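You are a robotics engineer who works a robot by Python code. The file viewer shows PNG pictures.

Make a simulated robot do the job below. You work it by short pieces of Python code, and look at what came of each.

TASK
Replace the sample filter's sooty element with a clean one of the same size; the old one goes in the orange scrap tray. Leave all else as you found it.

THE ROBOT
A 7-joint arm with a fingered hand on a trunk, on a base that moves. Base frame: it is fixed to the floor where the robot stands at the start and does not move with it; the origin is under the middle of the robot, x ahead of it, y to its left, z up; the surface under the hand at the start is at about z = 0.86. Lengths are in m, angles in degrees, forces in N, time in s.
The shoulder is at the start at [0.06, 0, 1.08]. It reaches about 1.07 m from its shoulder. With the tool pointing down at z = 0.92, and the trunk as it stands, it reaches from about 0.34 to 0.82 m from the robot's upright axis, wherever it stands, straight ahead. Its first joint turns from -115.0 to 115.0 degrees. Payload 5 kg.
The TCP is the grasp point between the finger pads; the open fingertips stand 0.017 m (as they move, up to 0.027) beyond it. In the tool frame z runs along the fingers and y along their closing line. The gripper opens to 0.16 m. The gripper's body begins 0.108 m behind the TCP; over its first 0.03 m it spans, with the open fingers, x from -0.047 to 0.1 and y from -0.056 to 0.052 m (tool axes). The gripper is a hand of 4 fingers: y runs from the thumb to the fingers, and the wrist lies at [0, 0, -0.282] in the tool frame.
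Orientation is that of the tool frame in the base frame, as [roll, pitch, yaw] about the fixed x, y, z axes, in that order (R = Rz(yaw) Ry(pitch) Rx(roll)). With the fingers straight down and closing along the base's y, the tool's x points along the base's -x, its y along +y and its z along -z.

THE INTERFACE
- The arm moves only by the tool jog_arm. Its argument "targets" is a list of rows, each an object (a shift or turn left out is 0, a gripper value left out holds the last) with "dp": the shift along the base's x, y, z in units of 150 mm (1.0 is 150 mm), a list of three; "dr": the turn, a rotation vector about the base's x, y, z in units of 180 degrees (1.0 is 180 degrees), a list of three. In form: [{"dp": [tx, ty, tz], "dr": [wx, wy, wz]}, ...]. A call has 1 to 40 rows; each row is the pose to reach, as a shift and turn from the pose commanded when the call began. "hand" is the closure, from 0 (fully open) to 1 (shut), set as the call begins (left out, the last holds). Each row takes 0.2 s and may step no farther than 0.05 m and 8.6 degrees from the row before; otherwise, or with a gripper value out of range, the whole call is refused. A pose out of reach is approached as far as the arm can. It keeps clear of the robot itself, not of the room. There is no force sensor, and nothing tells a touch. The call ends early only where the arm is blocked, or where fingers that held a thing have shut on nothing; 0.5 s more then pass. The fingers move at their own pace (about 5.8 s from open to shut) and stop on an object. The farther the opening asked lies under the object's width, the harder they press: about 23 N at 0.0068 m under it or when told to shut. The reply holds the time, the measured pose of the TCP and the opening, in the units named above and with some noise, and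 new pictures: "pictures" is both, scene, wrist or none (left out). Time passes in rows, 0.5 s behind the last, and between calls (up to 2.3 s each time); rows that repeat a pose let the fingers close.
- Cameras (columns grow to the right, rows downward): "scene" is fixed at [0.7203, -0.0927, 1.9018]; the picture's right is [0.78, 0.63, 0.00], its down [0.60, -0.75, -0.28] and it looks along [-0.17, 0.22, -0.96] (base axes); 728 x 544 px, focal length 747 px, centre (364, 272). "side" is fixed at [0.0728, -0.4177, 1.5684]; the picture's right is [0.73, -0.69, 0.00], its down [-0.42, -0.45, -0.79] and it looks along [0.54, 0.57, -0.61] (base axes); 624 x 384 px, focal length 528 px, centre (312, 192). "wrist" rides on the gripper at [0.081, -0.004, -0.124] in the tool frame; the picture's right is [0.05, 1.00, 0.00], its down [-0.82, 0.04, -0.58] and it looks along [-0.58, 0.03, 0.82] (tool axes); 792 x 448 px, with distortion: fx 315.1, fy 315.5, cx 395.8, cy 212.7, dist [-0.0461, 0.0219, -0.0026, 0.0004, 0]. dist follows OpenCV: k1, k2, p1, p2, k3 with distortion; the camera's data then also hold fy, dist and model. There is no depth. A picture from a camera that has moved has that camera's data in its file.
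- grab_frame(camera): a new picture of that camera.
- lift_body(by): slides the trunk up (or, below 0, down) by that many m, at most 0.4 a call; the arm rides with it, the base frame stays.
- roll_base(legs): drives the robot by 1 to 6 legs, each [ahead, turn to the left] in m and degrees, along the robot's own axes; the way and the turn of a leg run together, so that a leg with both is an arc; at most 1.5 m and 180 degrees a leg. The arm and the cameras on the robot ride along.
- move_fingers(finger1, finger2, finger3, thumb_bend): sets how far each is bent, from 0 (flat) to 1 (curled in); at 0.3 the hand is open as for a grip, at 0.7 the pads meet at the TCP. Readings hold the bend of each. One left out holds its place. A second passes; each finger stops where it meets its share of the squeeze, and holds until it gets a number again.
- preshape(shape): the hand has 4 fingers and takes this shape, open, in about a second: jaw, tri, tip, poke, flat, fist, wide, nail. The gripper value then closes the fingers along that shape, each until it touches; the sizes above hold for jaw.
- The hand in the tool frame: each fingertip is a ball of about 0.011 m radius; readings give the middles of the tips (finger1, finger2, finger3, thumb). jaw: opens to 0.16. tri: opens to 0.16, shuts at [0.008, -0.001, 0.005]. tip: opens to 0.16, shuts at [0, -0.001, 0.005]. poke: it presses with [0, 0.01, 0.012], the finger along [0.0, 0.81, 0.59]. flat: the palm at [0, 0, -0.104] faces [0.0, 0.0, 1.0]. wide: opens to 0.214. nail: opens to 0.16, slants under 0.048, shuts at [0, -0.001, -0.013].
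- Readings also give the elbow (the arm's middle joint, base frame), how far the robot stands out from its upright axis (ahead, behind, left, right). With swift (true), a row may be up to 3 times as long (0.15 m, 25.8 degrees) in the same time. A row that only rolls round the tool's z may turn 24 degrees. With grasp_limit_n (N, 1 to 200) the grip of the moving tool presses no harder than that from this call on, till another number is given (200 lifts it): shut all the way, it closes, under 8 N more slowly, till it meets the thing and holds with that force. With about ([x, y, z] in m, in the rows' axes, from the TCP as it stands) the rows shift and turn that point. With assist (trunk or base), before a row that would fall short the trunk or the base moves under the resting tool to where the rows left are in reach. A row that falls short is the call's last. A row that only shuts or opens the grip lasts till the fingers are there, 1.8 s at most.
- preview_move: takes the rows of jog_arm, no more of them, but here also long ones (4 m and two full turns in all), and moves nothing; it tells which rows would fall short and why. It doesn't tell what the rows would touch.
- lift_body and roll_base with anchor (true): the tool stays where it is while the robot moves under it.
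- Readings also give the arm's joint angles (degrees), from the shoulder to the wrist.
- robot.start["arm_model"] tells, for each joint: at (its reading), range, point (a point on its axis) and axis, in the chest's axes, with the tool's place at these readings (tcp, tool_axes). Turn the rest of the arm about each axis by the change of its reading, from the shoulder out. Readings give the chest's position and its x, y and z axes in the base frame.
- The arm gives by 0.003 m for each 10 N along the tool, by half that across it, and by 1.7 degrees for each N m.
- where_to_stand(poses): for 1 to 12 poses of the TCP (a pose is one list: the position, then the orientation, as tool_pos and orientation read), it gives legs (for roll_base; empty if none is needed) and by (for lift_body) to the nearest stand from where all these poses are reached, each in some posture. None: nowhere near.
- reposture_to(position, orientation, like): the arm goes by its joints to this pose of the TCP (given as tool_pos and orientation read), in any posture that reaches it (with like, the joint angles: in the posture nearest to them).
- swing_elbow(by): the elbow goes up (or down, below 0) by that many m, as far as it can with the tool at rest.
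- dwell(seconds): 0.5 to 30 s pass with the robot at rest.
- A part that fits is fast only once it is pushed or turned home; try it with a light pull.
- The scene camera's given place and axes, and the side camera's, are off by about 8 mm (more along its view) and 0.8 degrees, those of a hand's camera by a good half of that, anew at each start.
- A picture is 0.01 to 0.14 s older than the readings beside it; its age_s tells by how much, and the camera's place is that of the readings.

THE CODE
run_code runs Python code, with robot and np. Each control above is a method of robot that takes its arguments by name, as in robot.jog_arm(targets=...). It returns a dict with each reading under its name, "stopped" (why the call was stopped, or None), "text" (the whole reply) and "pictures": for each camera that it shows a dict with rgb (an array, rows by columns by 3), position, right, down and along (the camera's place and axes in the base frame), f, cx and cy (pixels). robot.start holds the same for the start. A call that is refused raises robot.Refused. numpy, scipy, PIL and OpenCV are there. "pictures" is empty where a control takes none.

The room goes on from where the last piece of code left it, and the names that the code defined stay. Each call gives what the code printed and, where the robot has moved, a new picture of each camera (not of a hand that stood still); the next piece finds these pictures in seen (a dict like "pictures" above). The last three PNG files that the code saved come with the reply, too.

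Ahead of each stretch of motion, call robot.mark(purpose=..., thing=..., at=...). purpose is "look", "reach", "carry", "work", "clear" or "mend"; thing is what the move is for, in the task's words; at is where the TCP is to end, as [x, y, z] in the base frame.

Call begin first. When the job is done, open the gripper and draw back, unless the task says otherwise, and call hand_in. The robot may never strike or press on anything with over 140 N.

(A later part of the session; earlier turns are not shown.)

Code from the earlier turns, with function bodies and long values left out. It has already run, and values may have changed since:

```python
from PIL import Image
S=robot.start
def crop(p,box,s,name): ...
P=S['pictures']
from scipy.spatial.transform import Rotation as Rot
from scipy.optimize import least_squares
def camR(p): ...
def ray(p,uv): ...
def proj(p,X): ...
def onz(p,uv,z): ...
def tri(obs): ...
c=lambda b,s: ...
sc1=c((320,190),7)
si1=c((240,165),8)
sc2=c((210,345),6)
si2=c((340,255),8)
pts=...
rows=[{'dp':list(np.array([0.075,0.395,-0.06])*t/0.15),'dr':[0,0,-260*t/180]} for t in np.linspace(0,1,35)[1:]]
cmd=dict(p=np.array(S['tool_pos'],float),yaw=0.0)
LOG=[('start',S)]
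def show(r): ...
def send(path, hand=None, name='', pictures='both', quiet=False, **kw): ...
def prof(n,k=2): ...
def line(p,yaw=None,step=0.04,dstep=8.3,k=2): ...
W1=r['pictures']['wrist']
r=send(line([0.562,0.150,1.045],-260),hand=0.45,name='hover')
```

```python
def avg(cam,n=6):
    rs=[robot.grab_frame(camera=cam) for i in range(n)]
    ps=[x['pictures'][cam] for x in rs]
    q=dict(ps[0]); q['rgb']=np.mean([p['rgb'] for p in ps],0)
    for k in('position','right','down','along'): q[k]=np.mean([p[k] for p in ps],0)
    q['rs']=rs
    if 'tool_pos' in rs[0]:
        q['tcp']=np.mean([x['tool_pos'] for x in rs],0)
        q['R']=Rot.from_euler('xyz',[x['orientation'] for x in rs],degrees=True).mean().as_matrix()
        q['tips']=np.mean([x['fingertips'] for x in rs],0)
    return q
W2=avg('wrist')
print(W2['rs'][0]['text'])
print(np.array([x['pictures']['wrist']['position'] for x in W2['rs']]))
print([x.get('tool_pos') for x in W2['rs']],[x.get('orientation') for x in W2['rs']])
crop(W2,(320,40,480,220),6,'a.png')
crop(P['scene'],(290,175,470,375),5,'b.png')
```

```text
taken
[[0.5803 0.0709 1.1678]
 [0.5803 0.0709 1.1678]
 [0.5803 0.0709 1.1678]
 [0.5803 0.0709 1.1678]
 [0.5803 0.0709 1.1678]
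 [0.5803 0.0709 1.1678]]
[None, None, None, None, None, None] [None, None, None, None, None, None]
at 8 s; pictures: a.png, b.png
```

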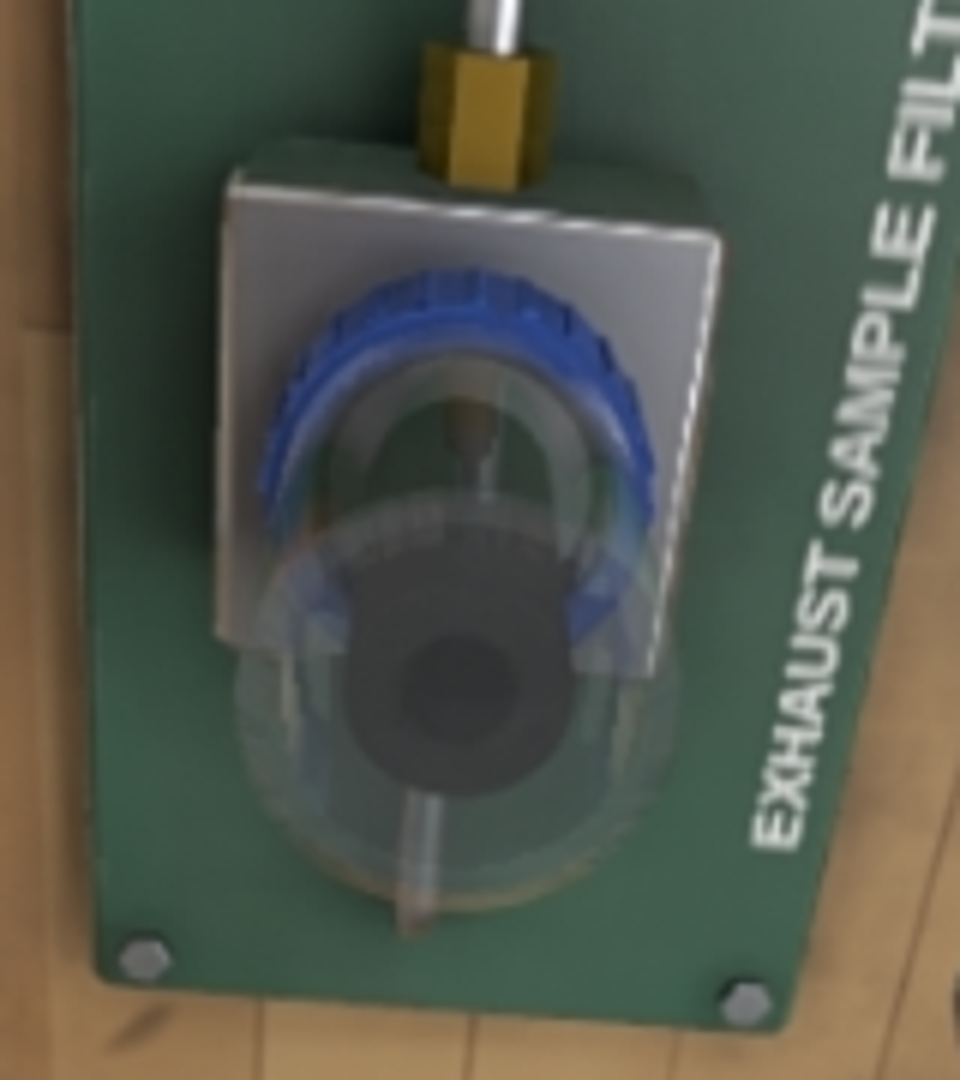

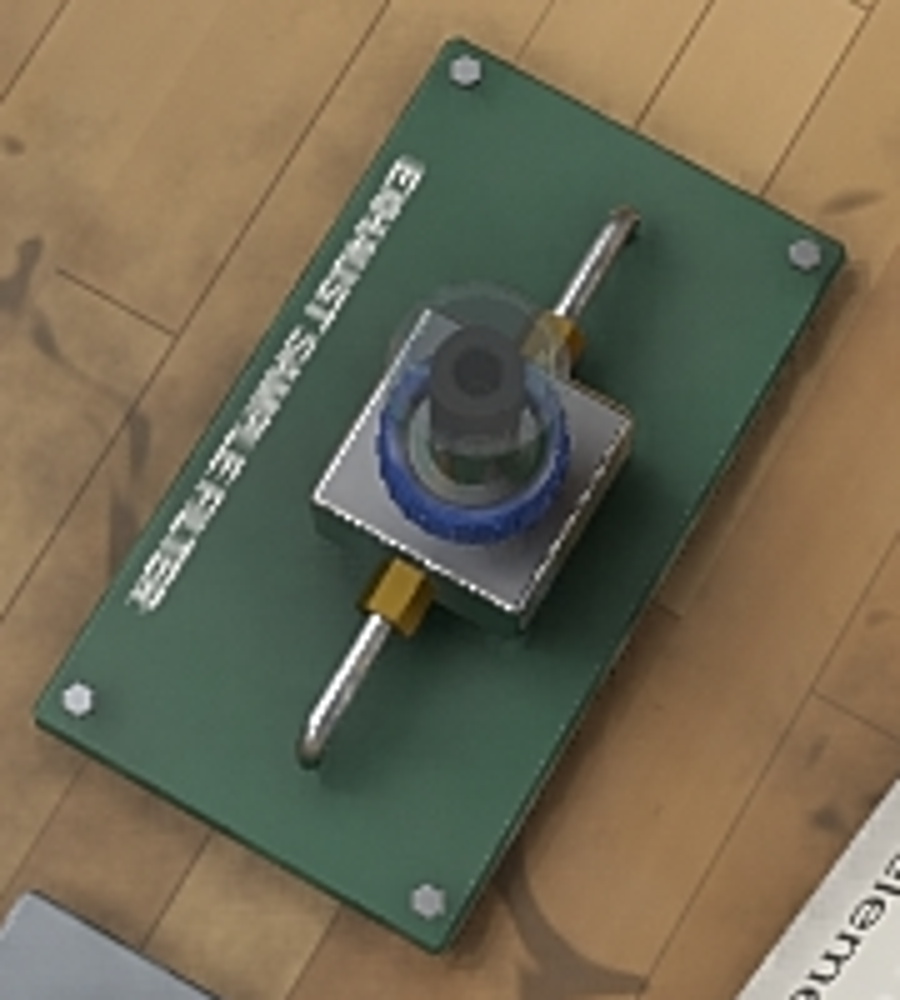

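```python
sc3=c((290,175),5); wa=c((400,30),5); wb=c((110,0),4); wc=c((320,40),6)
views=dict(scene=P['scene'],side=P['side'],wrist=P['wrist'],w1=W1,w2=W2)
pts['long_top']['w1']=wa(691,550);pts['short_top']['w1']=wa(379,362);pts['peg_top']['w1']=wa(823,571)
pts['rack_nr']['w1']=wa(795,757);pts['rack_nl']['w1']=wa(80,404)
pts['rack_fl']=dict(scene=sc2(758,192),side=si2(250,137),w1=wa(240,85))
pts['blk_nr']['w1']=wb(718,163);pts['blk_nl']['w1']=wb(403,12)
pts['bolt_nr'].update(w1=wb(1012,418),scene=sc3(78,698));pts['bolt_fr']['scene']=sc3(428,901)
pts['bolt_fl'].update(scene=sc3(805,253),w2=wc(145,960));pts['bolt_nl']=dict(scene=sc3(466,70),w2=wc(746,1004))
pts['blk_nr']['w2']=wc(718,238);pts['blk_fr']['w2']=wc(231,186);pts['blk_nl']['w2']=wc(653,677)
pts['blk_fl']=dict(scene=sc1(673,483),w2=wc(218,639))
pts['old_top']['w2']=wc(459,686)
pts['bowl_top']=dict(scene=sc1(461,407),side=si1(439,211),w2=wc(457,712))
def corr(p,x):
    R=camR(p);q=dict(p);q['position']=p['position']+R@x[:3]
    R2=R@Rot.from_rotvec(x[3:6]).as_matrix();q['right'],q['down'],q['along']=R2.T;return q
def BA(verbose=True):
    global CAL,PT,VC
    names=list(pts);wv=[v for v in views if v not in('scene','side')]
    X0=np.array([tri([(views[a],uv) for a,uv in pts[n].items()])[0] for n in names])
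    def unpack(x):
        cal=dict(scene=x[0:6],side=x[6:12],wrist=x[12:18]);d=x[18:18+6*len(wv)].reshape(-1,6)
        V={k:corr(views[k],cal[k]) for k in('scene','side')}
        for i,v in enumerate(wv):V[v]=corr(corr(views[v],cal['wrist']),d[i])
        return cal,d,V,dict(zip(names,x[18+6*len(wv):].reshape(-1,3)))
    def res(x):
        cal,d,V,X=unpack(x);o=[]
        for n in names:
            s=0.8 if n.startswith(('rack','bowl')) else 0.35
            for a,uv in pts[n].items(): o+=list((proj(V[a],X[n])[0]-uv)/s)
        for k in('scene','side'):o+=list(cal[k]/np.array([.006,.006,.01,.01,.01,.01]))
        o+=list(cal['wrist']/np.array([.003,.003,.005,.006,.006,.006]))
        o+=list((d/np.array([.0003]*3+[.001]*3)).ravel())
        for g in('blk','bolt','rack'):
            z=np.array([X[n][2] for n in names if n.startswith(g)]);o+=list((z-z.mean())/.0003)
        return np.array(o)
    s=least_squares(res,np.r_[np.zeros(18+6*len(wv)),X0.ravel()],loss='soft_l1',f_scale=2,x_scale=0.001)
    CAL,d,VC,PT=unpack(s.x);sd=np.sqrt(np.diag(np.linalg.inv(s.jac.T@s.jac)))
    if verbose:
        print('cost',s.cost,len(s.fun),CAL,sd[12:18])
        for i,n in enumerate(names):print(n,PT[n],sd[18+6*len(wv):].reshape(-1,3)[i],{a:round(float(np.linalg.norm(proj(VC[a],PT[n])[0]-uv)),2) for a,uv in pts[n].items()})
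        print('blk',np.mean([PT[n] for n in names if n.startswith('blk')],0),'bolts',np.mean([PT[n] for n in names if n.startswith('bolt')],0))
BA()
```

```text
cost 16.051920140963343 166 {'scene': array([ 0.002 , -0.0003,  0.0035, -0.0074, -0.0033,  0.0141]), 'side': array([-0.0037,  0.0007, -0.0088,  0.0017, -0.0005,  0.0007]), 'wrist': array([ 0.002 , -0.0028, -0.006 ,  0.0025, -0.0034,  0.0036])} [0.0007 0.0023 0.0033 0.0029 0.0018 0.0022]
long_top [ 0.5876 -0.1094  0.9364] [0.0004 0.0004 0.0041] {'scene': 0.09, 'side': 0.13, 'wrist': 0.08, 'w1': 0.06}
short_top [ 0.5795 -0.0501  0.9104] [0.0004 0.0004 0.0041] {'scene': 0.19, 'side': 0.15, 'wrist': 0.19, 'w1': 0.05}
peg_top [ 0.5959 -0.1685  0.8864] [0.0005 0.0006 0.0042] {'scene': 0.06, 'side': 0.31, 'wrist': 0.42, 'w1': 0.12}
rack_nr [ 0.5601 -0.2121  0.8706] [0.0008 0.0008 0.0043] {'scene': 1.03, 'side': 0.25, 'wrist': 0.31, 'w1': 0.77}
rack_fr [ 0.627  -0.2031  0.8707] [0.001  0.0009 0.0043] {'scene': 0.27, 'side': 0.34, 'wrist': 0.29}
rack_nl [ 0.5347 -0.0178  0.8706] [0.0006 0.0006 0.0043] {'scene': 0.31, 'side': 0.51, 'wrist': 0.08, 'w1': 0.11}
blk_nr [0.5337 0.1131 0.9048] [0.0004 0.0005 0.0042] {'scene': 0.46, 'side': 0.09, 'wrist': 0.28, 'w1': 0.23, 'w2': 0.39}
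blk_nl [0.5249 0.1762 0.9047] [0.0005 0.0007 0.0042] {'scene': 0.26, 'side': 0.05, 'wrist': 0.06, 'w1': 0.25, 'w2': 0.37}
blk_fr [0.5979 0.1215 0.9046] [0.0005 0.0005 0.0042] {'scene': 0.32, 'side': 0.22, 'wrist': 0.42, 'w2': 0.29}
bolt_nr [0.5122 0.0327 0.8762] [0.0004 0.0004 0.0042] {'scene': 0.06, 'side': 0.34, 'wrist': 0.15, 'w1': 0.08}
bolt_fr [0.6245 0.0477 0.8762] [0.0006 0.0006 0.0042] {'scene': 0.06, 'side': 0.11}
old_top [0.5607 0.1496 0.982 ] [0.0005 0.0008 0.0041] {'scene': 0.09, 'side': 0.2, 'w2': 0.03}
bolt_fl [0.5948 0.2638 0.8761] [0.0008 0.001  0.0042] {'scene': 0.13, 'side': 0.32, 'w2': 0.15}
rack_fl [ 0.6005 -0.0088  0.8707] [0.0007 0.0007 0.0043] {'scene': 0.55, 'side': 0.78, 'w1': 0.16}
bolt_nl [0.483  0.2484 0.8762] [0.0008 0.0009 0.0042] {'scene': 0.22, 'w2': 0.19}
blk_fl [0.5898 0.1847 0.9048] [0.0006 0.0007 0.0042] {'scene': 0.38, 'w2': 0.24}
bowl_top [0.561  0.1493 0.9889] [0.0007 0.0011 0.0044] {'scene': 0.18, 'side': 0.21, 'w2': 0.15}
blk [0.5615 0.1489 0.9047] bolts [0.5536 0.1481 0.8762]
at 8 s; pictures: none, as the robot has not moved
```

```python
cmd['p']=cmd['p']-np.array([0.0003,0.0003,0.0006])
AX=np.array([0.5611,0.1492])
r=send(line([*AX,0.955],step=0.025),hand=0.58,name='down')
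r=send([(cmd['p'],cmd['yaw'])]*2,hand=1,name='grip_bowl')
W3=avg('wrist',3)
crop(W3,(250,60,550,330),4,'a.png')
crop(avg('side',3),(230,130,360,270),7,'b.png')
```

```text
stopped None
time 10.2
tool_pos [0.561, 0.1501, 0.9536]
orientation [-180.0, 0.0, -79.9]
opening 0.0671
bend [0.53, 0.53, 0.53, 0.53]
fingertips [[0.0294, 0.0442, 0.006], [-0.0007, 0.0443, 0.0065], [-0.0308, 0.044, 0.0053], [-0.0003, -0.0455, 0.0043]]
joint angles [-24.7, 21.4, -9.8, 103.5, -13.4, 65.1, 165.3]
chest position [0.0002, 0.0008, 1.0793]
robot x, y, heading [-0.0017, 0.0013, -0.1]
cmd {'p': array([0.5611, 0.1492, 0.955 ]), 'yaw': -260.0}
stopped None
time 13.7
tool_pos [0.5606, 0.1496, 0.9556]
orientation [-179.9, 0.0, -79.9]
opening 0.0279
bend [0.7, 0.59, 0.71, 0.6]
fingertips [[0.0303, 0.0102, 0.006], [-0.0004, 0.0318, 0.0058], [-0.0294, 0.007, 0.0051], [0.0006, -0.0329, 0.0039]]
joint angles [-24.7, 21.4, -9.8, 103.4, -13.4, 65.1, 165.2]
chest position [0.0004, 0.0008, 1.0793]
robot x, y, heading [-0.0017, 0.0013, -0.1]
cmd {'p': array([0.5611, 0.1492, 0.955 ]), 'yaw': -260.0}
at 14 s; pictures: scene, wrist, side, a.png, b.png
```

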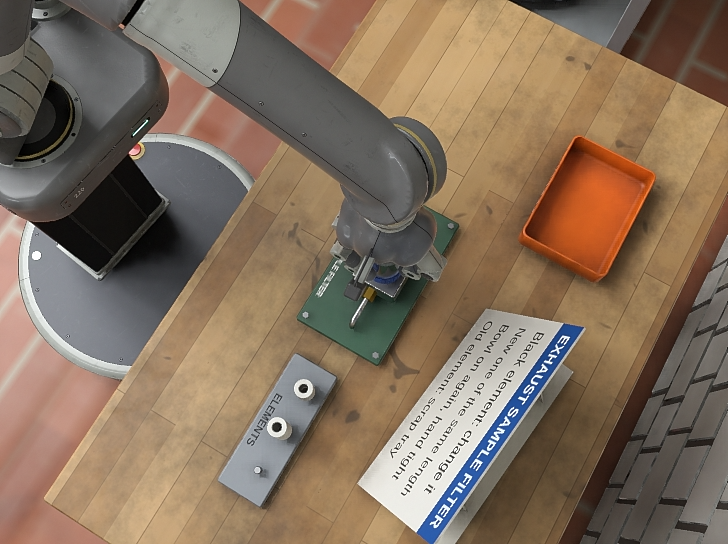

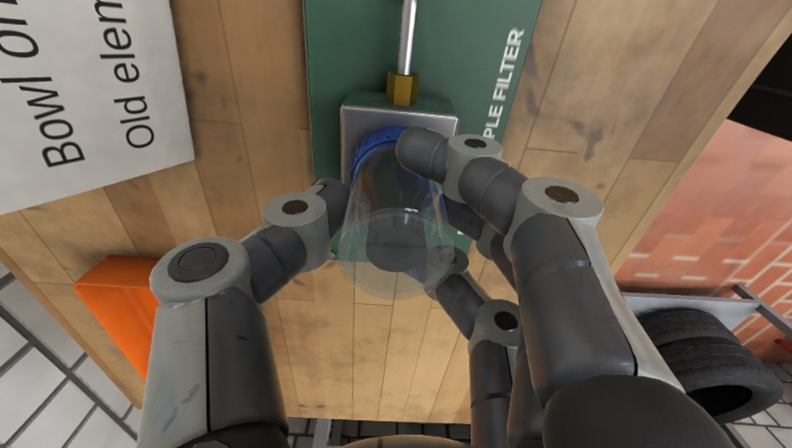

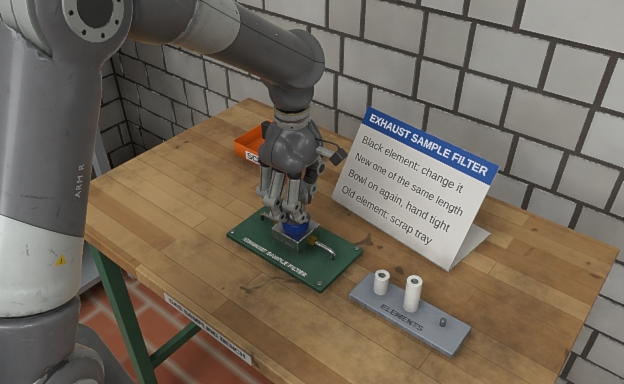

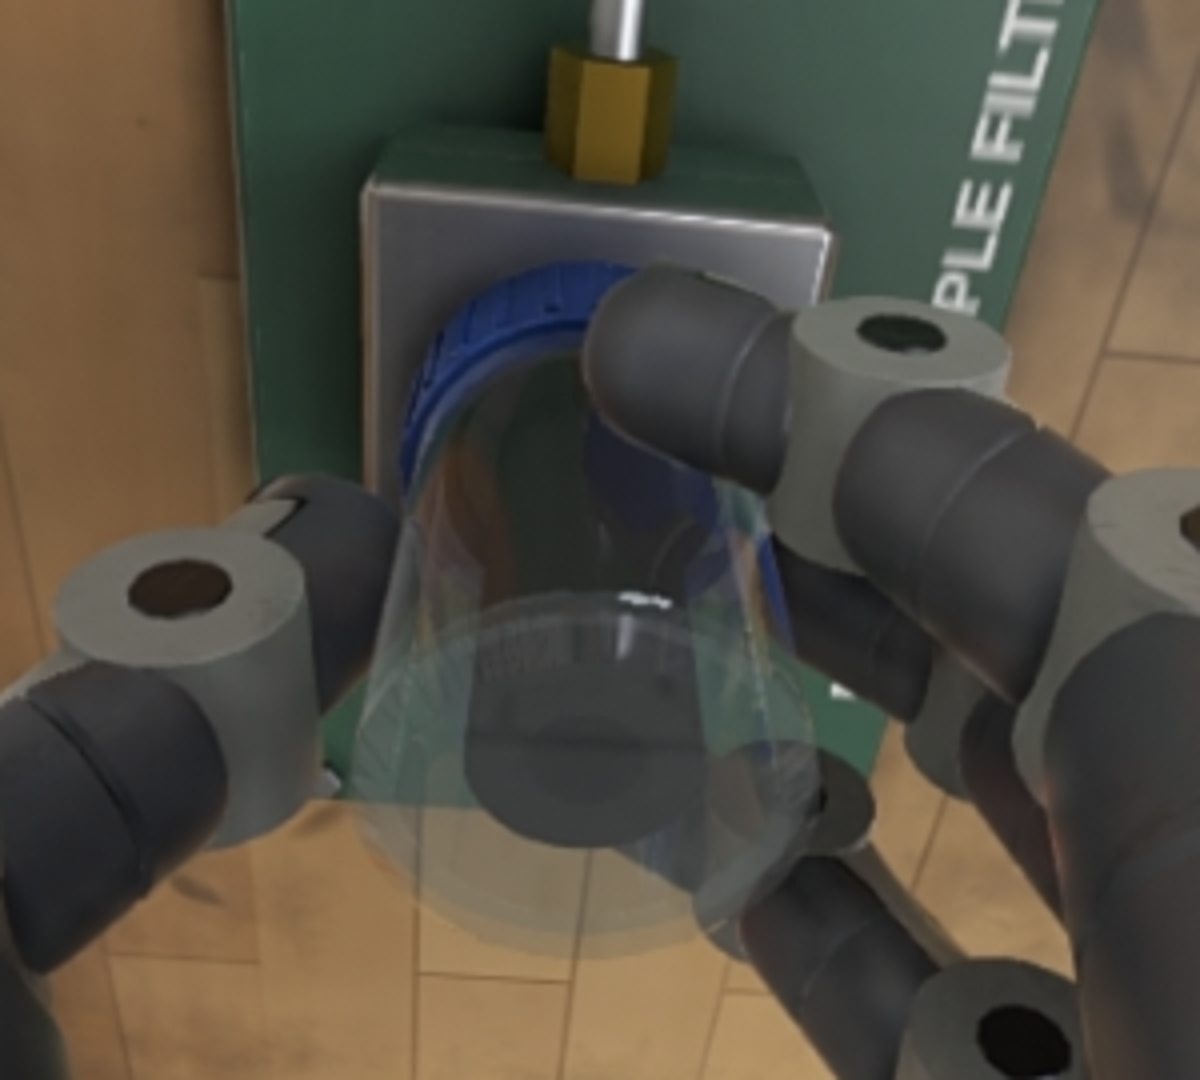

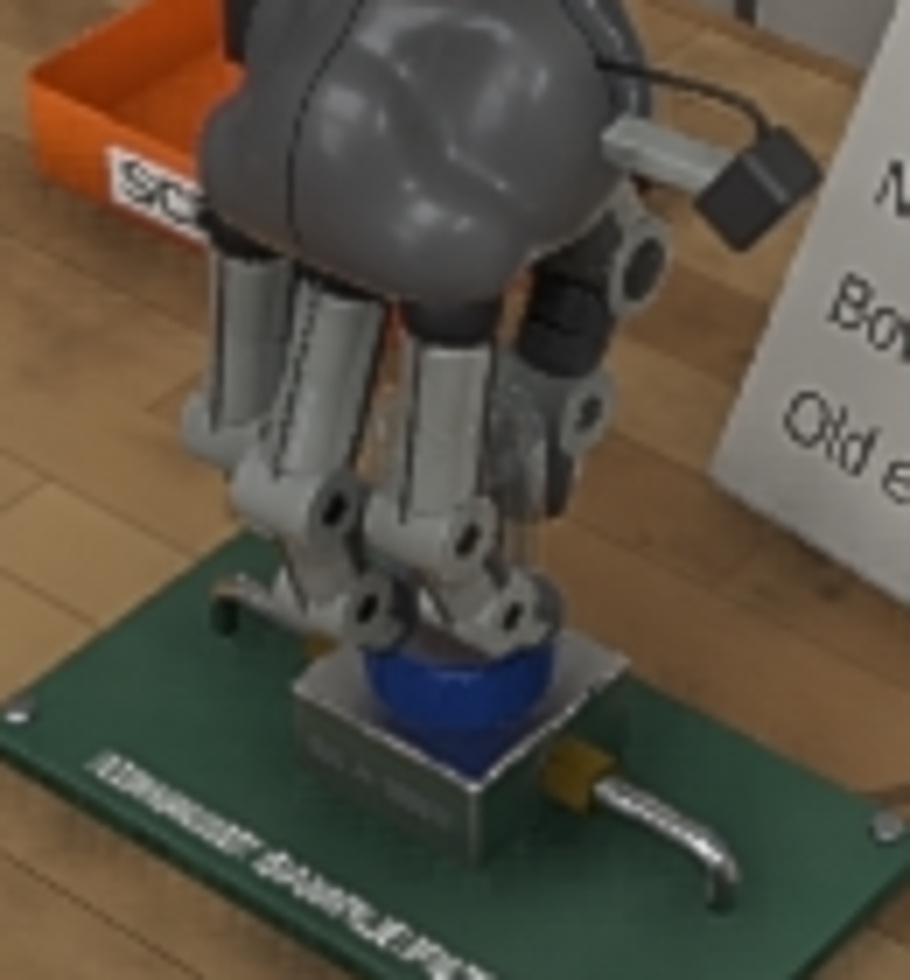

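```python
robot.mark(purpose='work',thing="sample filter's bowl",at=[*AX,0.959])
r=send(line([*AX,0.9565],-150,dstep=8.3),name='unscrew1')
W4=avg('wrist',3)
crop(W4,(250,60,550,330),4,'a.png')
crop(avg('side',3),(230,130,360,270),7,'b.png')
```

```text
stopped None
time 17.2
tool_pos [0.5593, 0.15, 0.9561]
orientation [179.9, 0.2, 30.1]
opening 0.0252
bend [0.71, 0.59, 0.72, 0.6]
fingertips [[0.0295, 0.0087, 0.0057], [-0.0004, 0.0318, 0.0058], [-0.0307, 0.0063, 0.0048], [-0.0001, -0.0319, 0.0045]]
joint angles [-9.8, 21.3, 8.4, 103.3, -21.7, 65.5, 61.8]
chest position [0.0002, 0.0007, 1.0793]
robot x, y, heading [-0.0017, 0.0013, -0.1]
cmd {'p': array([0.5611, 0.1492, 0.9565]), 'yaw': -150.0}
at 17 s; pictures: scene, wrist, side, a.png, b.png
```

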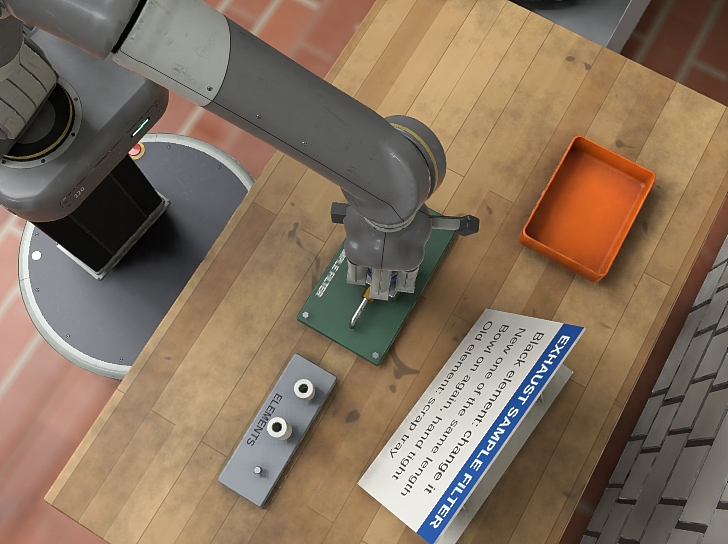

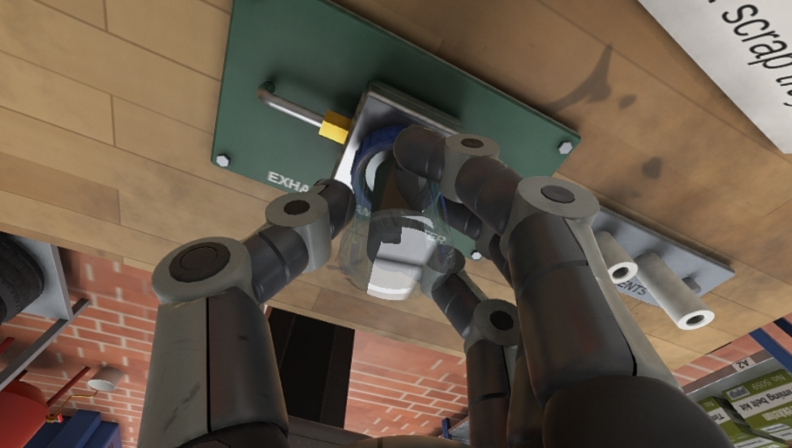

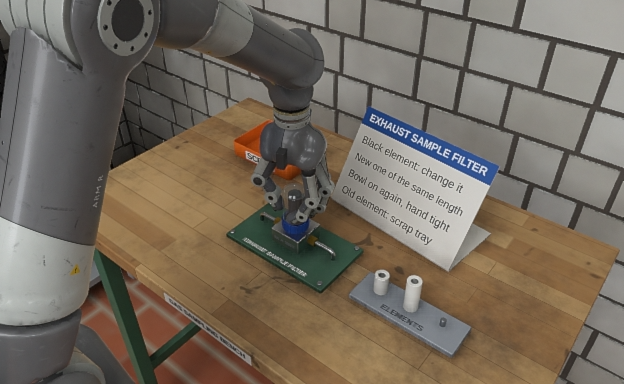

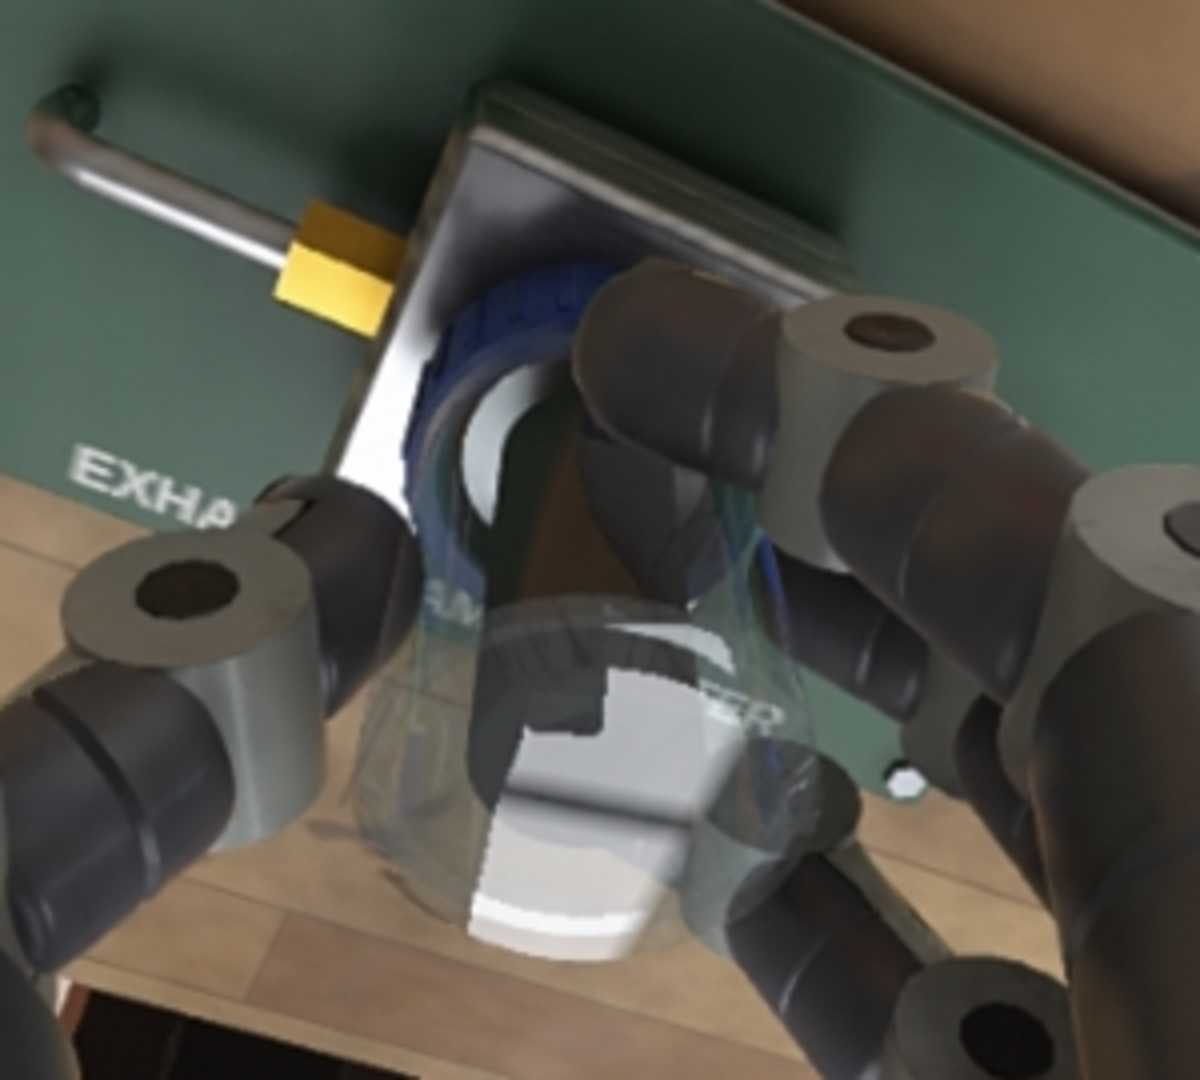

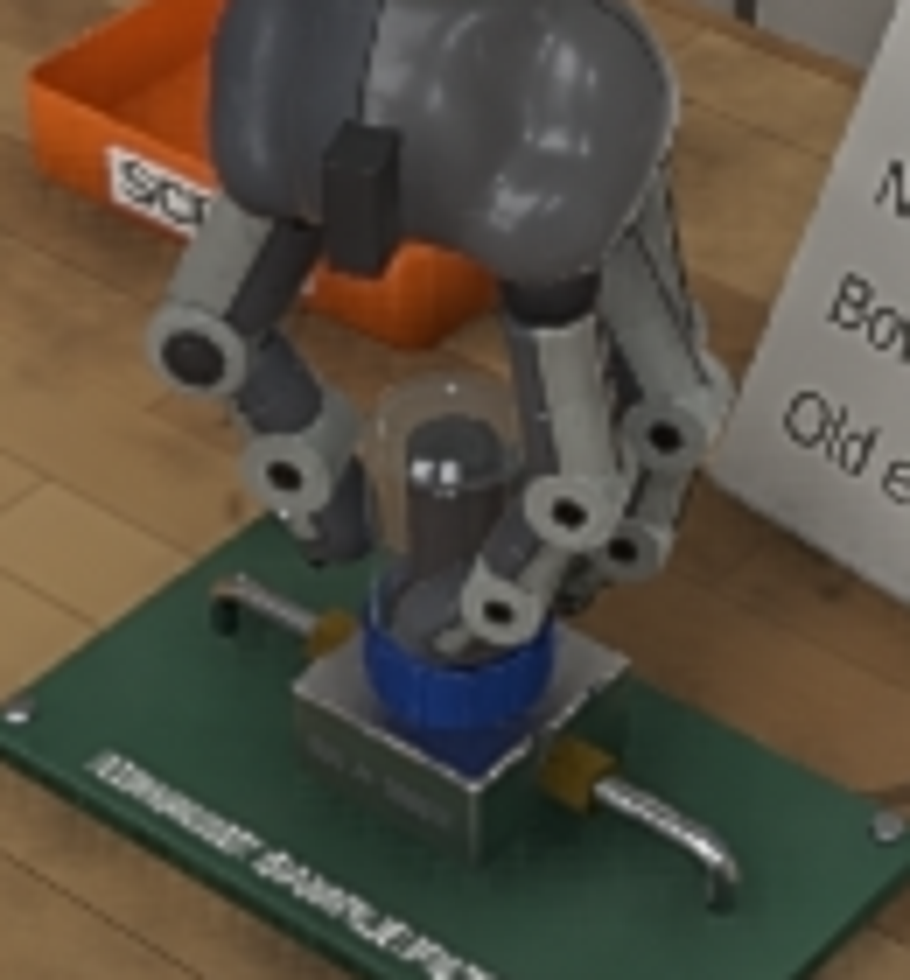

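```python
wd=c((250,60),4)
views.update(w3=W3,w4=W4)
pts['blk_fr']['w3']=wd(368,186);pts['blk_nr']['w3']=wd(832,233)
pts['blk_fl']['w4']=wd(470,128);pts['bolt_nr']['w4']=wd(906,782)
im=Image.new('RGB',(1200,800))
im.paste(crop(W4,(200,140,240,180),10,'t.png'),(0,0));im.paste(crop(W4,(545,130,585,170),10,'t.png'),(0,400));im.paste(crop(W4,(595,225,728,345),6,'t.png'),(400,0));im.save('a.png')
s4=avg('side',4)
im=Image.new('RGB',(1200,960))
im.paste(crop(P['side'],(270,175,320,255),12,'t.png'),(0,0));im.paste(crop(s4,(270,175,320,255),12,'t.png'),(600,0));im.save('b.png')
import os;os.remove('t.png')
```

```text
at 17 s; pictures: a.png, b.png
```

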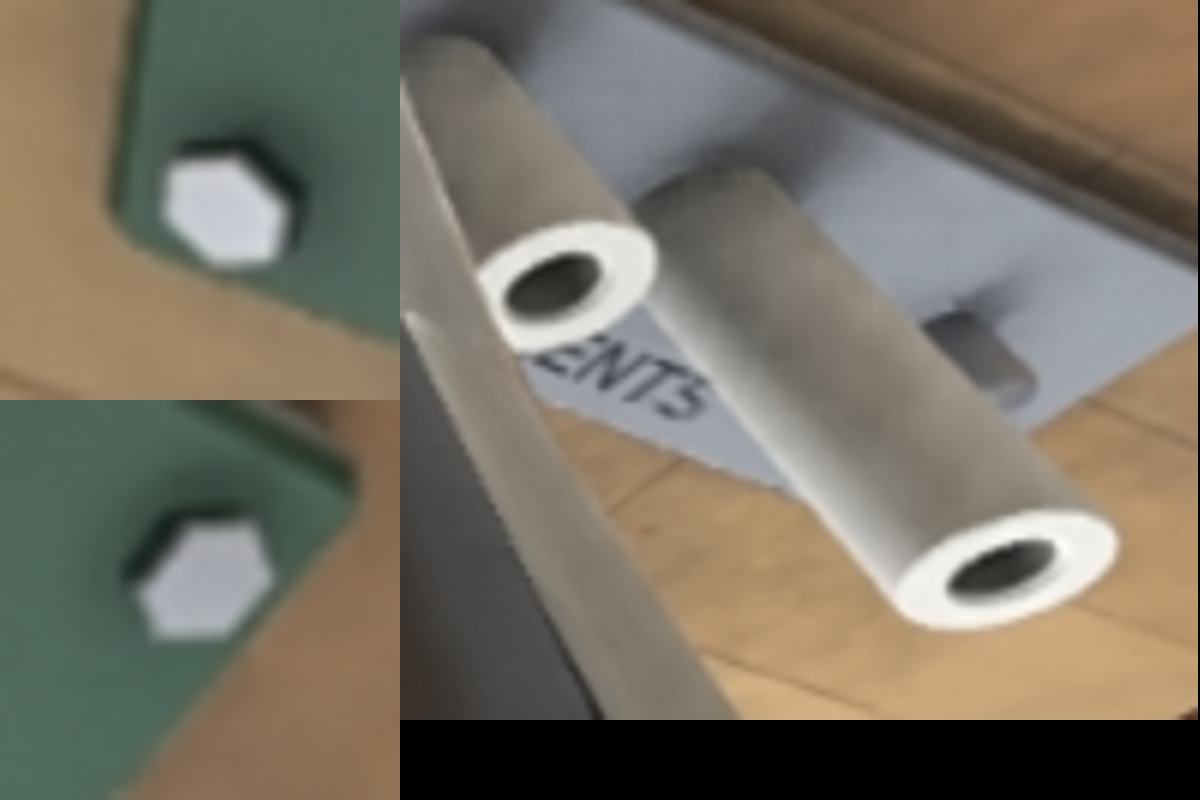

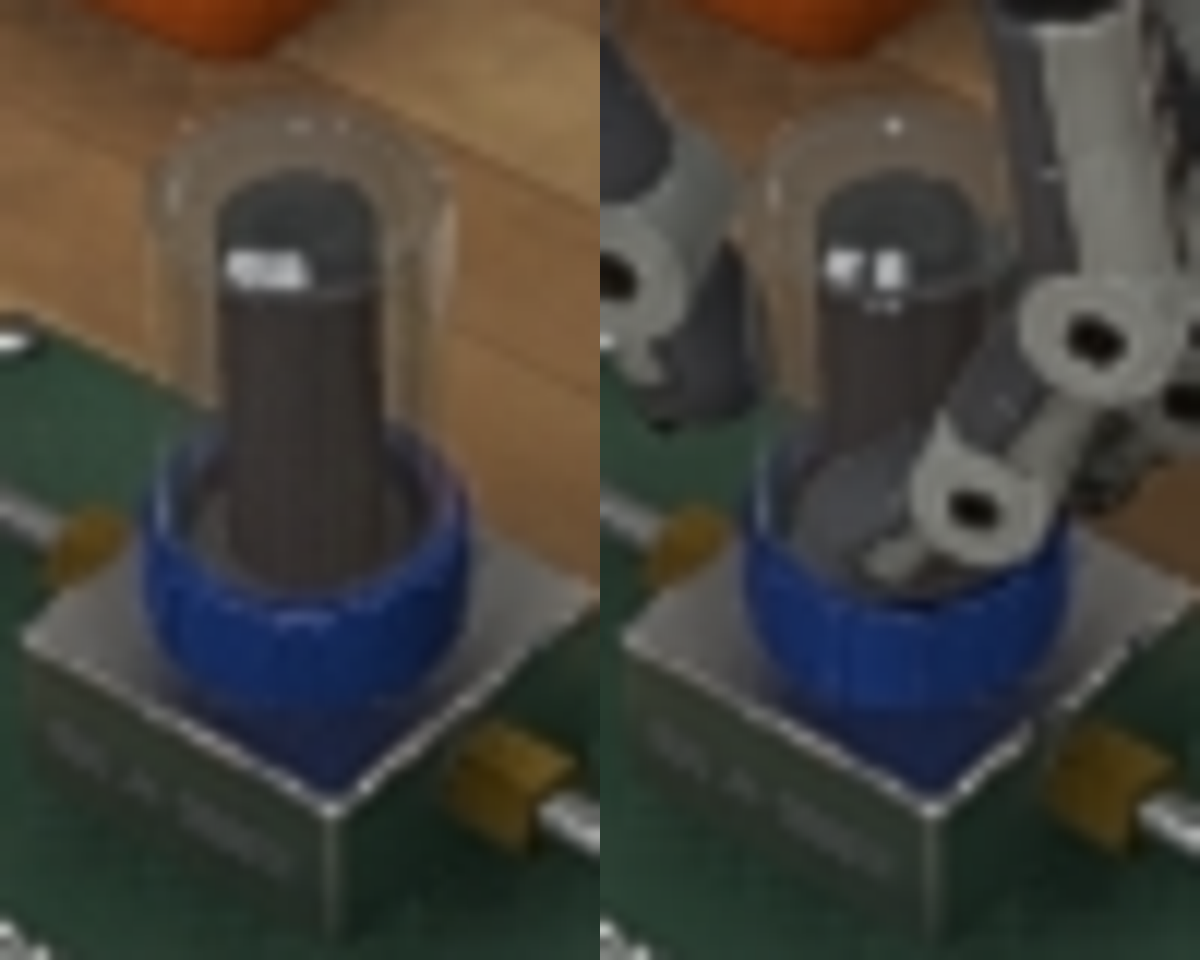

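```python
pts['bolt_nl']['w4']=(200+22.7,140+21.1);pts['bolt_fr']['w4']=(545+20.5,130+18.0)
print(proj(corr(W4,CAL['wrist']),[PT[n] for n in('bolt_nl','bolt_fl','bolt_fr','bolt_nr')]))
pts['long_top']['w4']=(595+605/6,225+571/6);pts['short_top']['w4']=(595+157/6,225+287/6)
BA()
```

```text
[[222.5741 160.2297]
 [251.3263 -12.8234]
 [564.7551 147.6991]
 [475.5083 255.141 ]]
cost 29.987823059687297 194 {'scene': array([ 0.0012, -0.0001,  0.0034, -0.0068, -0.0024,  0.0133]), 'side': array([-0.0031,  0.0005, -0.0083,  0.0024, -0.001 ,  0.0007]), 'wrist': array([ 0.0024, -0.0031, -0.0064,  0.0011, -0.0048,  0.0043])} [0.0004 0.0023 0.0032 0.0021 0.0015 0.0017]
long_top [ 0.5878 -0.1091  0.9373] [0.0004 0.0004 0.004 ] {'scene': 0.13, 'side': 0.11, 'wrist': 0.14, 'w1': 0.15, 'w4': 0.17}
short_top [ 0.5799 -0.0499  0.9114] [0.0003 0.0004 0.004 ] {'scene': 0.16, 'side': 0.17, 'wrist': 0.39, 'w1': 0.18, 'w4': 0.45}
peg_top [ 0.5961 -0.1681  0.8872] [0.0005 0.0005 0.0041] {'scene': 0.05, 'side': 0.26, 'wrist': 0.42, 'w1': 0.2}
rack_nr [ 0.5602 -0.2116  0.8716] [0.0008 0.0008 0.0041] {'scene': 1.17, 'side': 0.22, 'wrist': 0.36, 'w1': 0.83}
rack_fr [ 0.6271 -0.2027  0.8716] [0.001  0.0008 0.0041] {'scene': 0.26, 'side': 0.34, 'wrist': 0.34}
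rack_nl [ 0.5349 -0.0176  0.8716] [0.0006 0.0006 0.0041] {'scene': 0.32, 'side': 0.49, 'wrist': 0.06, 'w1': 0.11}
blk_nr [0.5338 0.1133 0.9059] [0.0003 0.0003 0.004 ] {'scene': 0.53, 'side': 0.1, 'wrist': 0.38, 'w1': 0.48, 'w2': 0.35, 'w3': 0.44}
blk_nl [0.5251 0.1762 0.9057] [0.0004 0.0004 0.004 ] {'scene': 0.16, 'side': 0.06, 'wrist': 0.01, 'w1': 0.37, 'w2': 0.5}
blk_fr [0.5981 0.1216 0.9056] [0.0003 0.0004 0.004 ] {'scene': 0.36, 'side': 0.22, 'wrist': 0.38, 'w2': 0.2, 'w3': 0.29}
bolt_nr [0.5124 0.0328 0.8774] [0.0003 0.0003 0.004 ] {'scene': 0.11, 'side': 0.3, 'wrist': 0.2, 'w1': 0.07, 'w4': 0.1}
bolt_fr [0.6244 0.0479 0.8774] [0.0003 0.0004 0.004 ] {'scene': 0.1, 'side': 0.14, 'w4': 0.08}
old_top [0.5607 0.1495 0.983 ] [0.0004 0.0006 0.004 ] {'scene': 0.17, 'side': 0.19, 'w2': 0.05}
bolt_fl [0.5949 0.2638 0.8773] [0.0006 0.0007 0.004 ] {'scene': 0.08, 'side': 0.31, 'w2': 0.17}
rack_fl [ 0.6006 -0.0085  0.8716] [0.0006 0.0007 0.0041] {'scene': 0.55, 'side': 0.8, 'w1': 0.12}
bolt_nl [0.4833 0.2484 0.8774] [0.0005 0.0006 0.004 ] {'scene': 0.26, 'w2': 0.09, 'w4': 0.08}
blk_fl [0.5893 0.1852 0.9057] [0.0004 0.0004 0.004 ] {'scene': 0.25, 'w2': 0.9, 'w4': 0.53}
bowl_top [0.561  0.1492 0.9899] [0.0006 0.001  0.0043] {'scene': 0.2, 'side': 0.2, 'w2': 0.14}
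blk [0.5616 0.1491 0.9057] bolts [0.5537 0.1482 0.8774]
at 17 s; pictures: none, as the robot has not moved
```

```python
try:
    r=send(line([0.5609,0.1493,0.9605],60,dstep=14),name='unscrew2')
except robot.Refused as e:
    print(e); r=send(line([0.5609,0.1493,0.9605],60,dstep=8.4),name='unscrew2')
W5=avg('wrist',3);s5=avg('side',4)
def sheet(items,name):
    ims=[]
    for p,box,s in items:
        im=Image.fromarray(p['rgb'].astype(np.uint8)).crop(box);ims.append(im.resize((int(im.width*s),int(im.height*s)),Image.BICUBIC))
    o=Image.new('RGB',(sum(i.width for i in ims),max(i.height for i in ims)));x=0
    for i in ims:o.paste(i,(x,0));x+=i.width
    o.save(name)
crop(W5,(250,60,550,330),4,'a.png')
sheet([(P['side'],(270,175,320,255),12),(s5,(270,175,320,255),12)],'b.png')
```

```text
stopped None
time 21.2
tool_pos [0.5618, 0.1503, 0.9555]
orientation [179.7, -0.2, -119.7]
opening 0.0252
bend [0.71, 0.59, 0.72, 0.6]
fingertips [[0.0291, 0.0092, 0.0059], [-0.0004, 0.0318, 0.0058], [-0.03, 0.0052, 0.0054], [-0.0001, -0.0319, 0.0045]]
joint angles [20.6, 28.2, 47.1, 102.9, -42.9, 70.0, -134.1]
chest position [0.0007, 0.0006, 1.0793]
robot x, y, heading [-0.0017, 0.0013, -0.1]
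cmd {'p': array([0.5609, 0.1493, 0.9605]), 'yaw': 60.0}
at 21 s; pictures: scene, wrist, side, a.png, b.png
```

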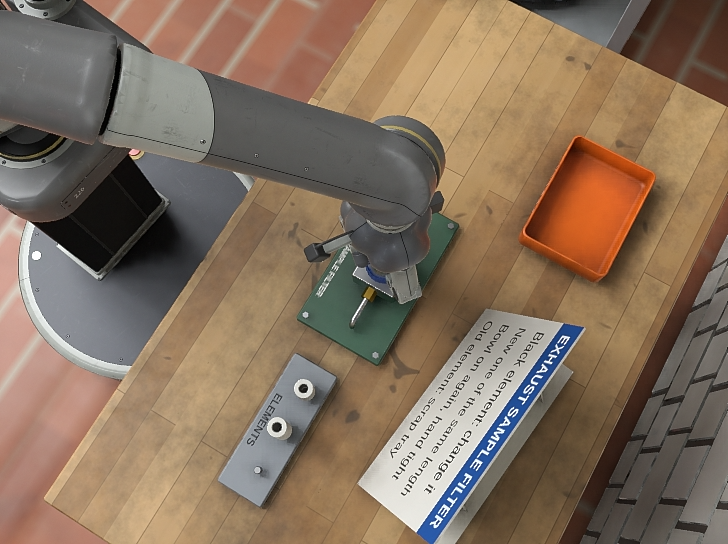

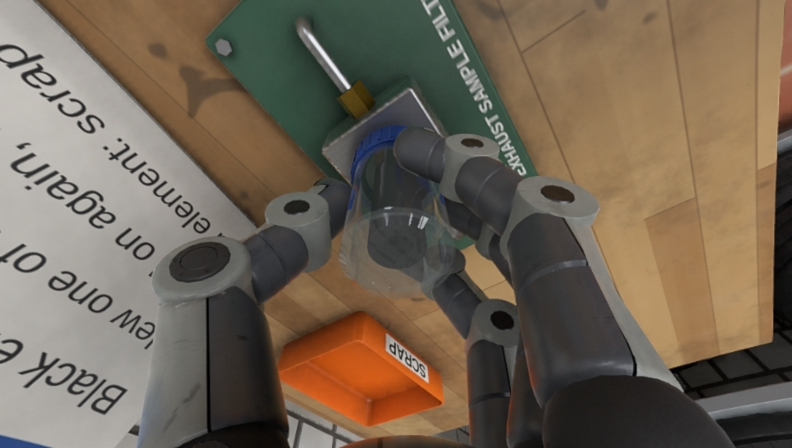

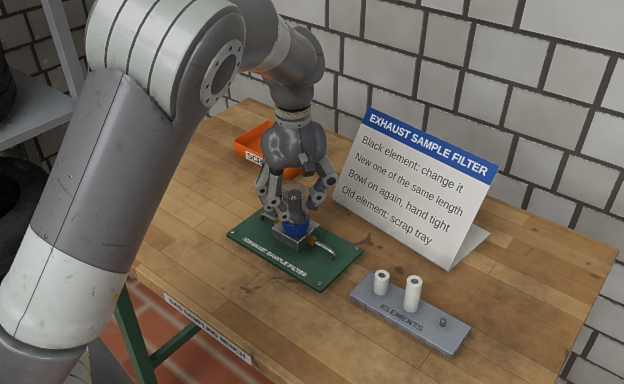

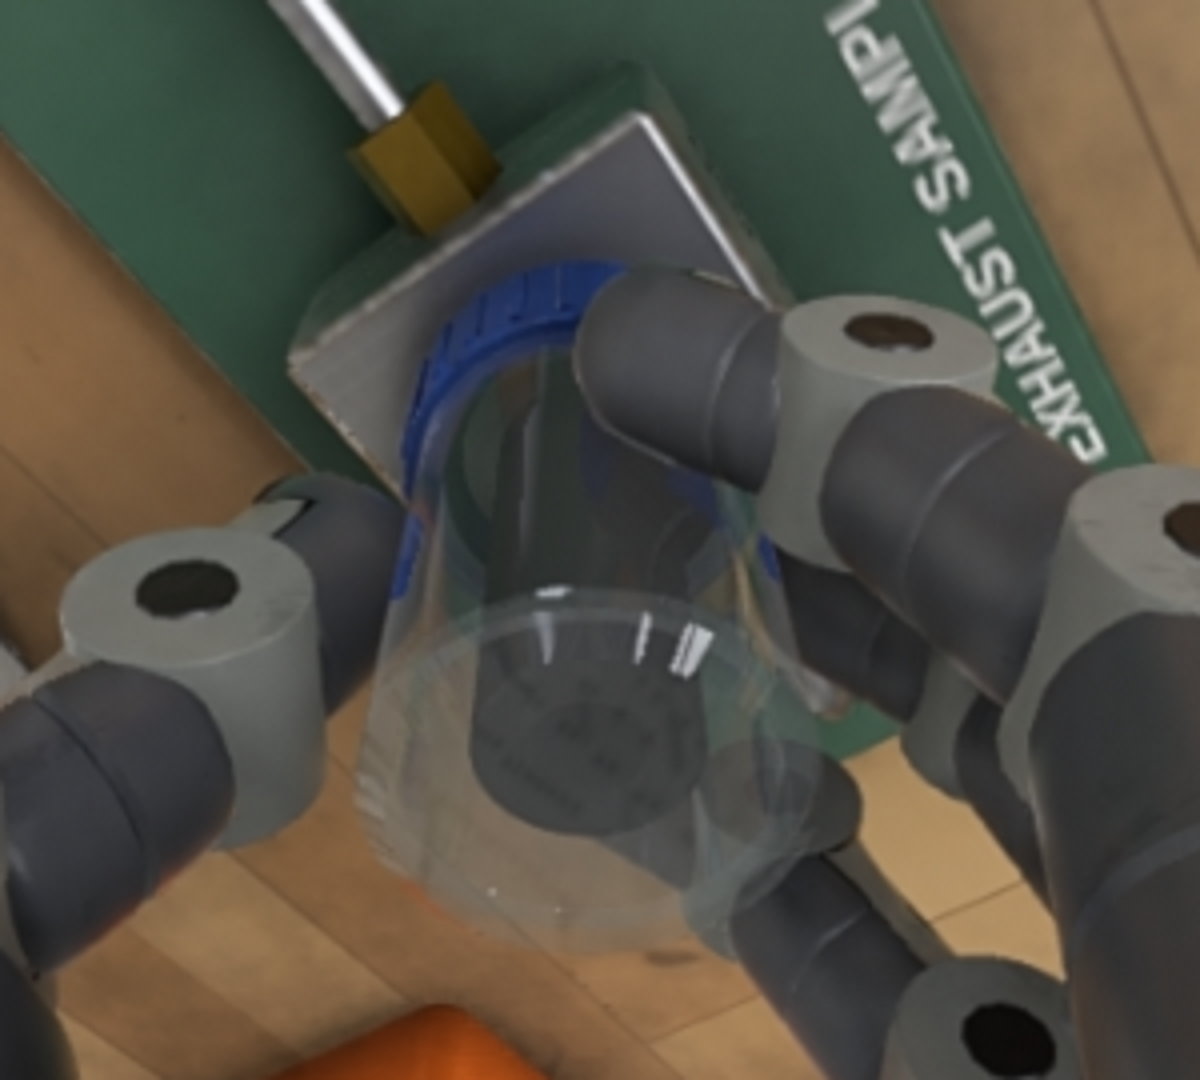

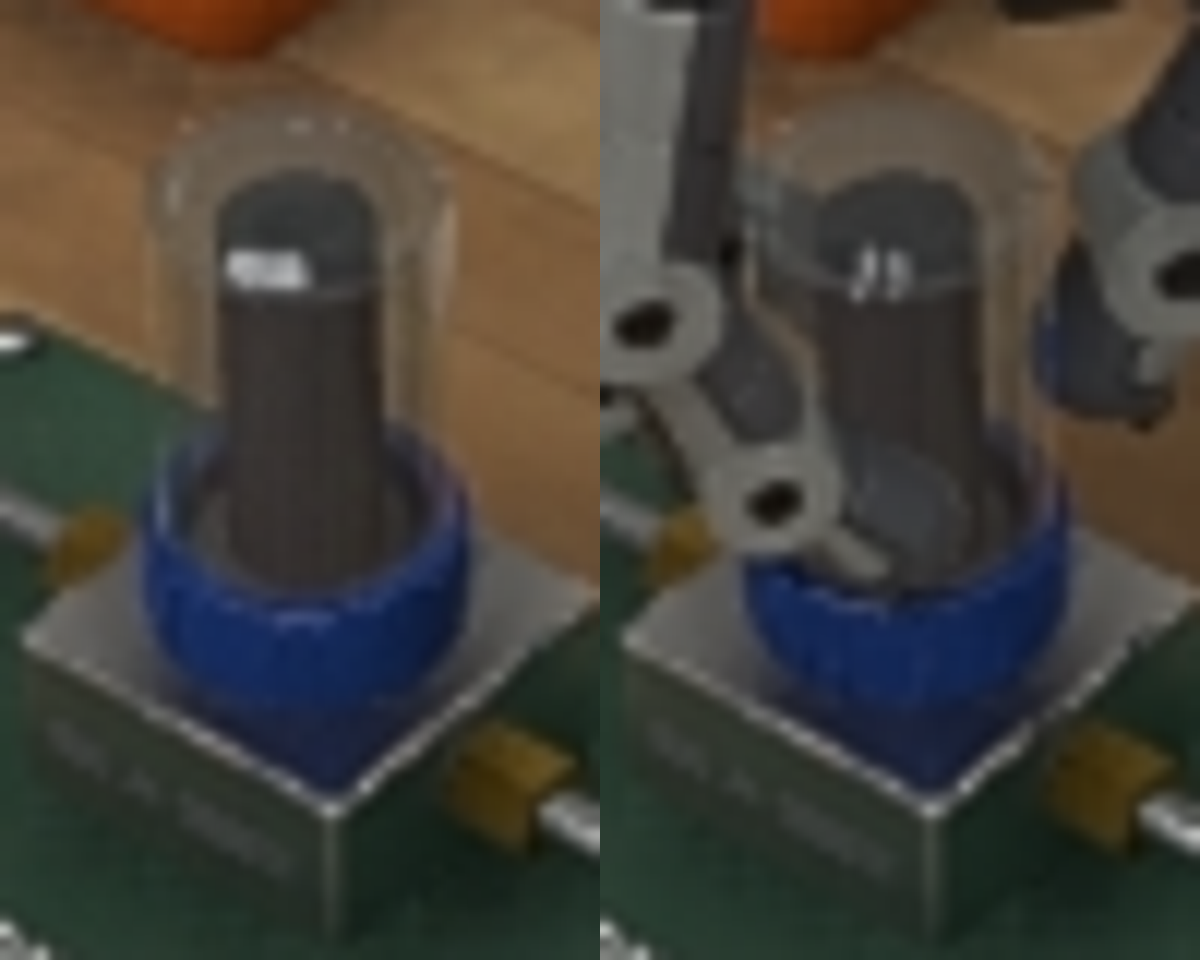

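```python
rows=[{'dp':[0,0,0],'dr':[0,0,a/180]} for a in range(5,85,5)]
print(robot.preview_move(targets=rows)['text'])
for nm,W in(('w3',W3),('w4',W4),('w5',W5)):
    print(nm,W['position'])
q=corr(W5,CAL['wrist'])
print(proj(q,[PT[n] for n in('blk_nr','blk_fr','bolt_fr','old_top')]),wd(641,115),wd(290,362))
sheet([(W3,(330,120,460,310),4),(W4,(330,120,460,310),4),(W5,(330,120,460,310),4)],'a.png')
```

```text
would fall short: row 12, 13, 14, 15, 16 (row 12: joint 7 at its end (1 is at the shoulder); short by 0.001 m and 6.0 degrees; another posture of the arm reaches the last pose; with assist the robot looks for a place from which the rows are in reach)
fingertips at the last pose, as now bent (base frame): [[0.578, 0.124, 0.954], [0.541, 0.125, 0.954], [0.534, 0.164, 0.954], [0.582, 0.174, 0.956]]
w3 [0.5811 0.071  1.0781]
w4 [0.6294 0.1955 1.0792]
w5 [0.5258 0.0761 1.0819]
[[408.2279  87.9927]
 [319.8416 150.6575]
 [221.8667  48.0057]
 [395.0044 242.5265]] (410.25, 88.75) (322.5, 150.5)
at 21 s; pictures: scene, wrist, side, a.png
```

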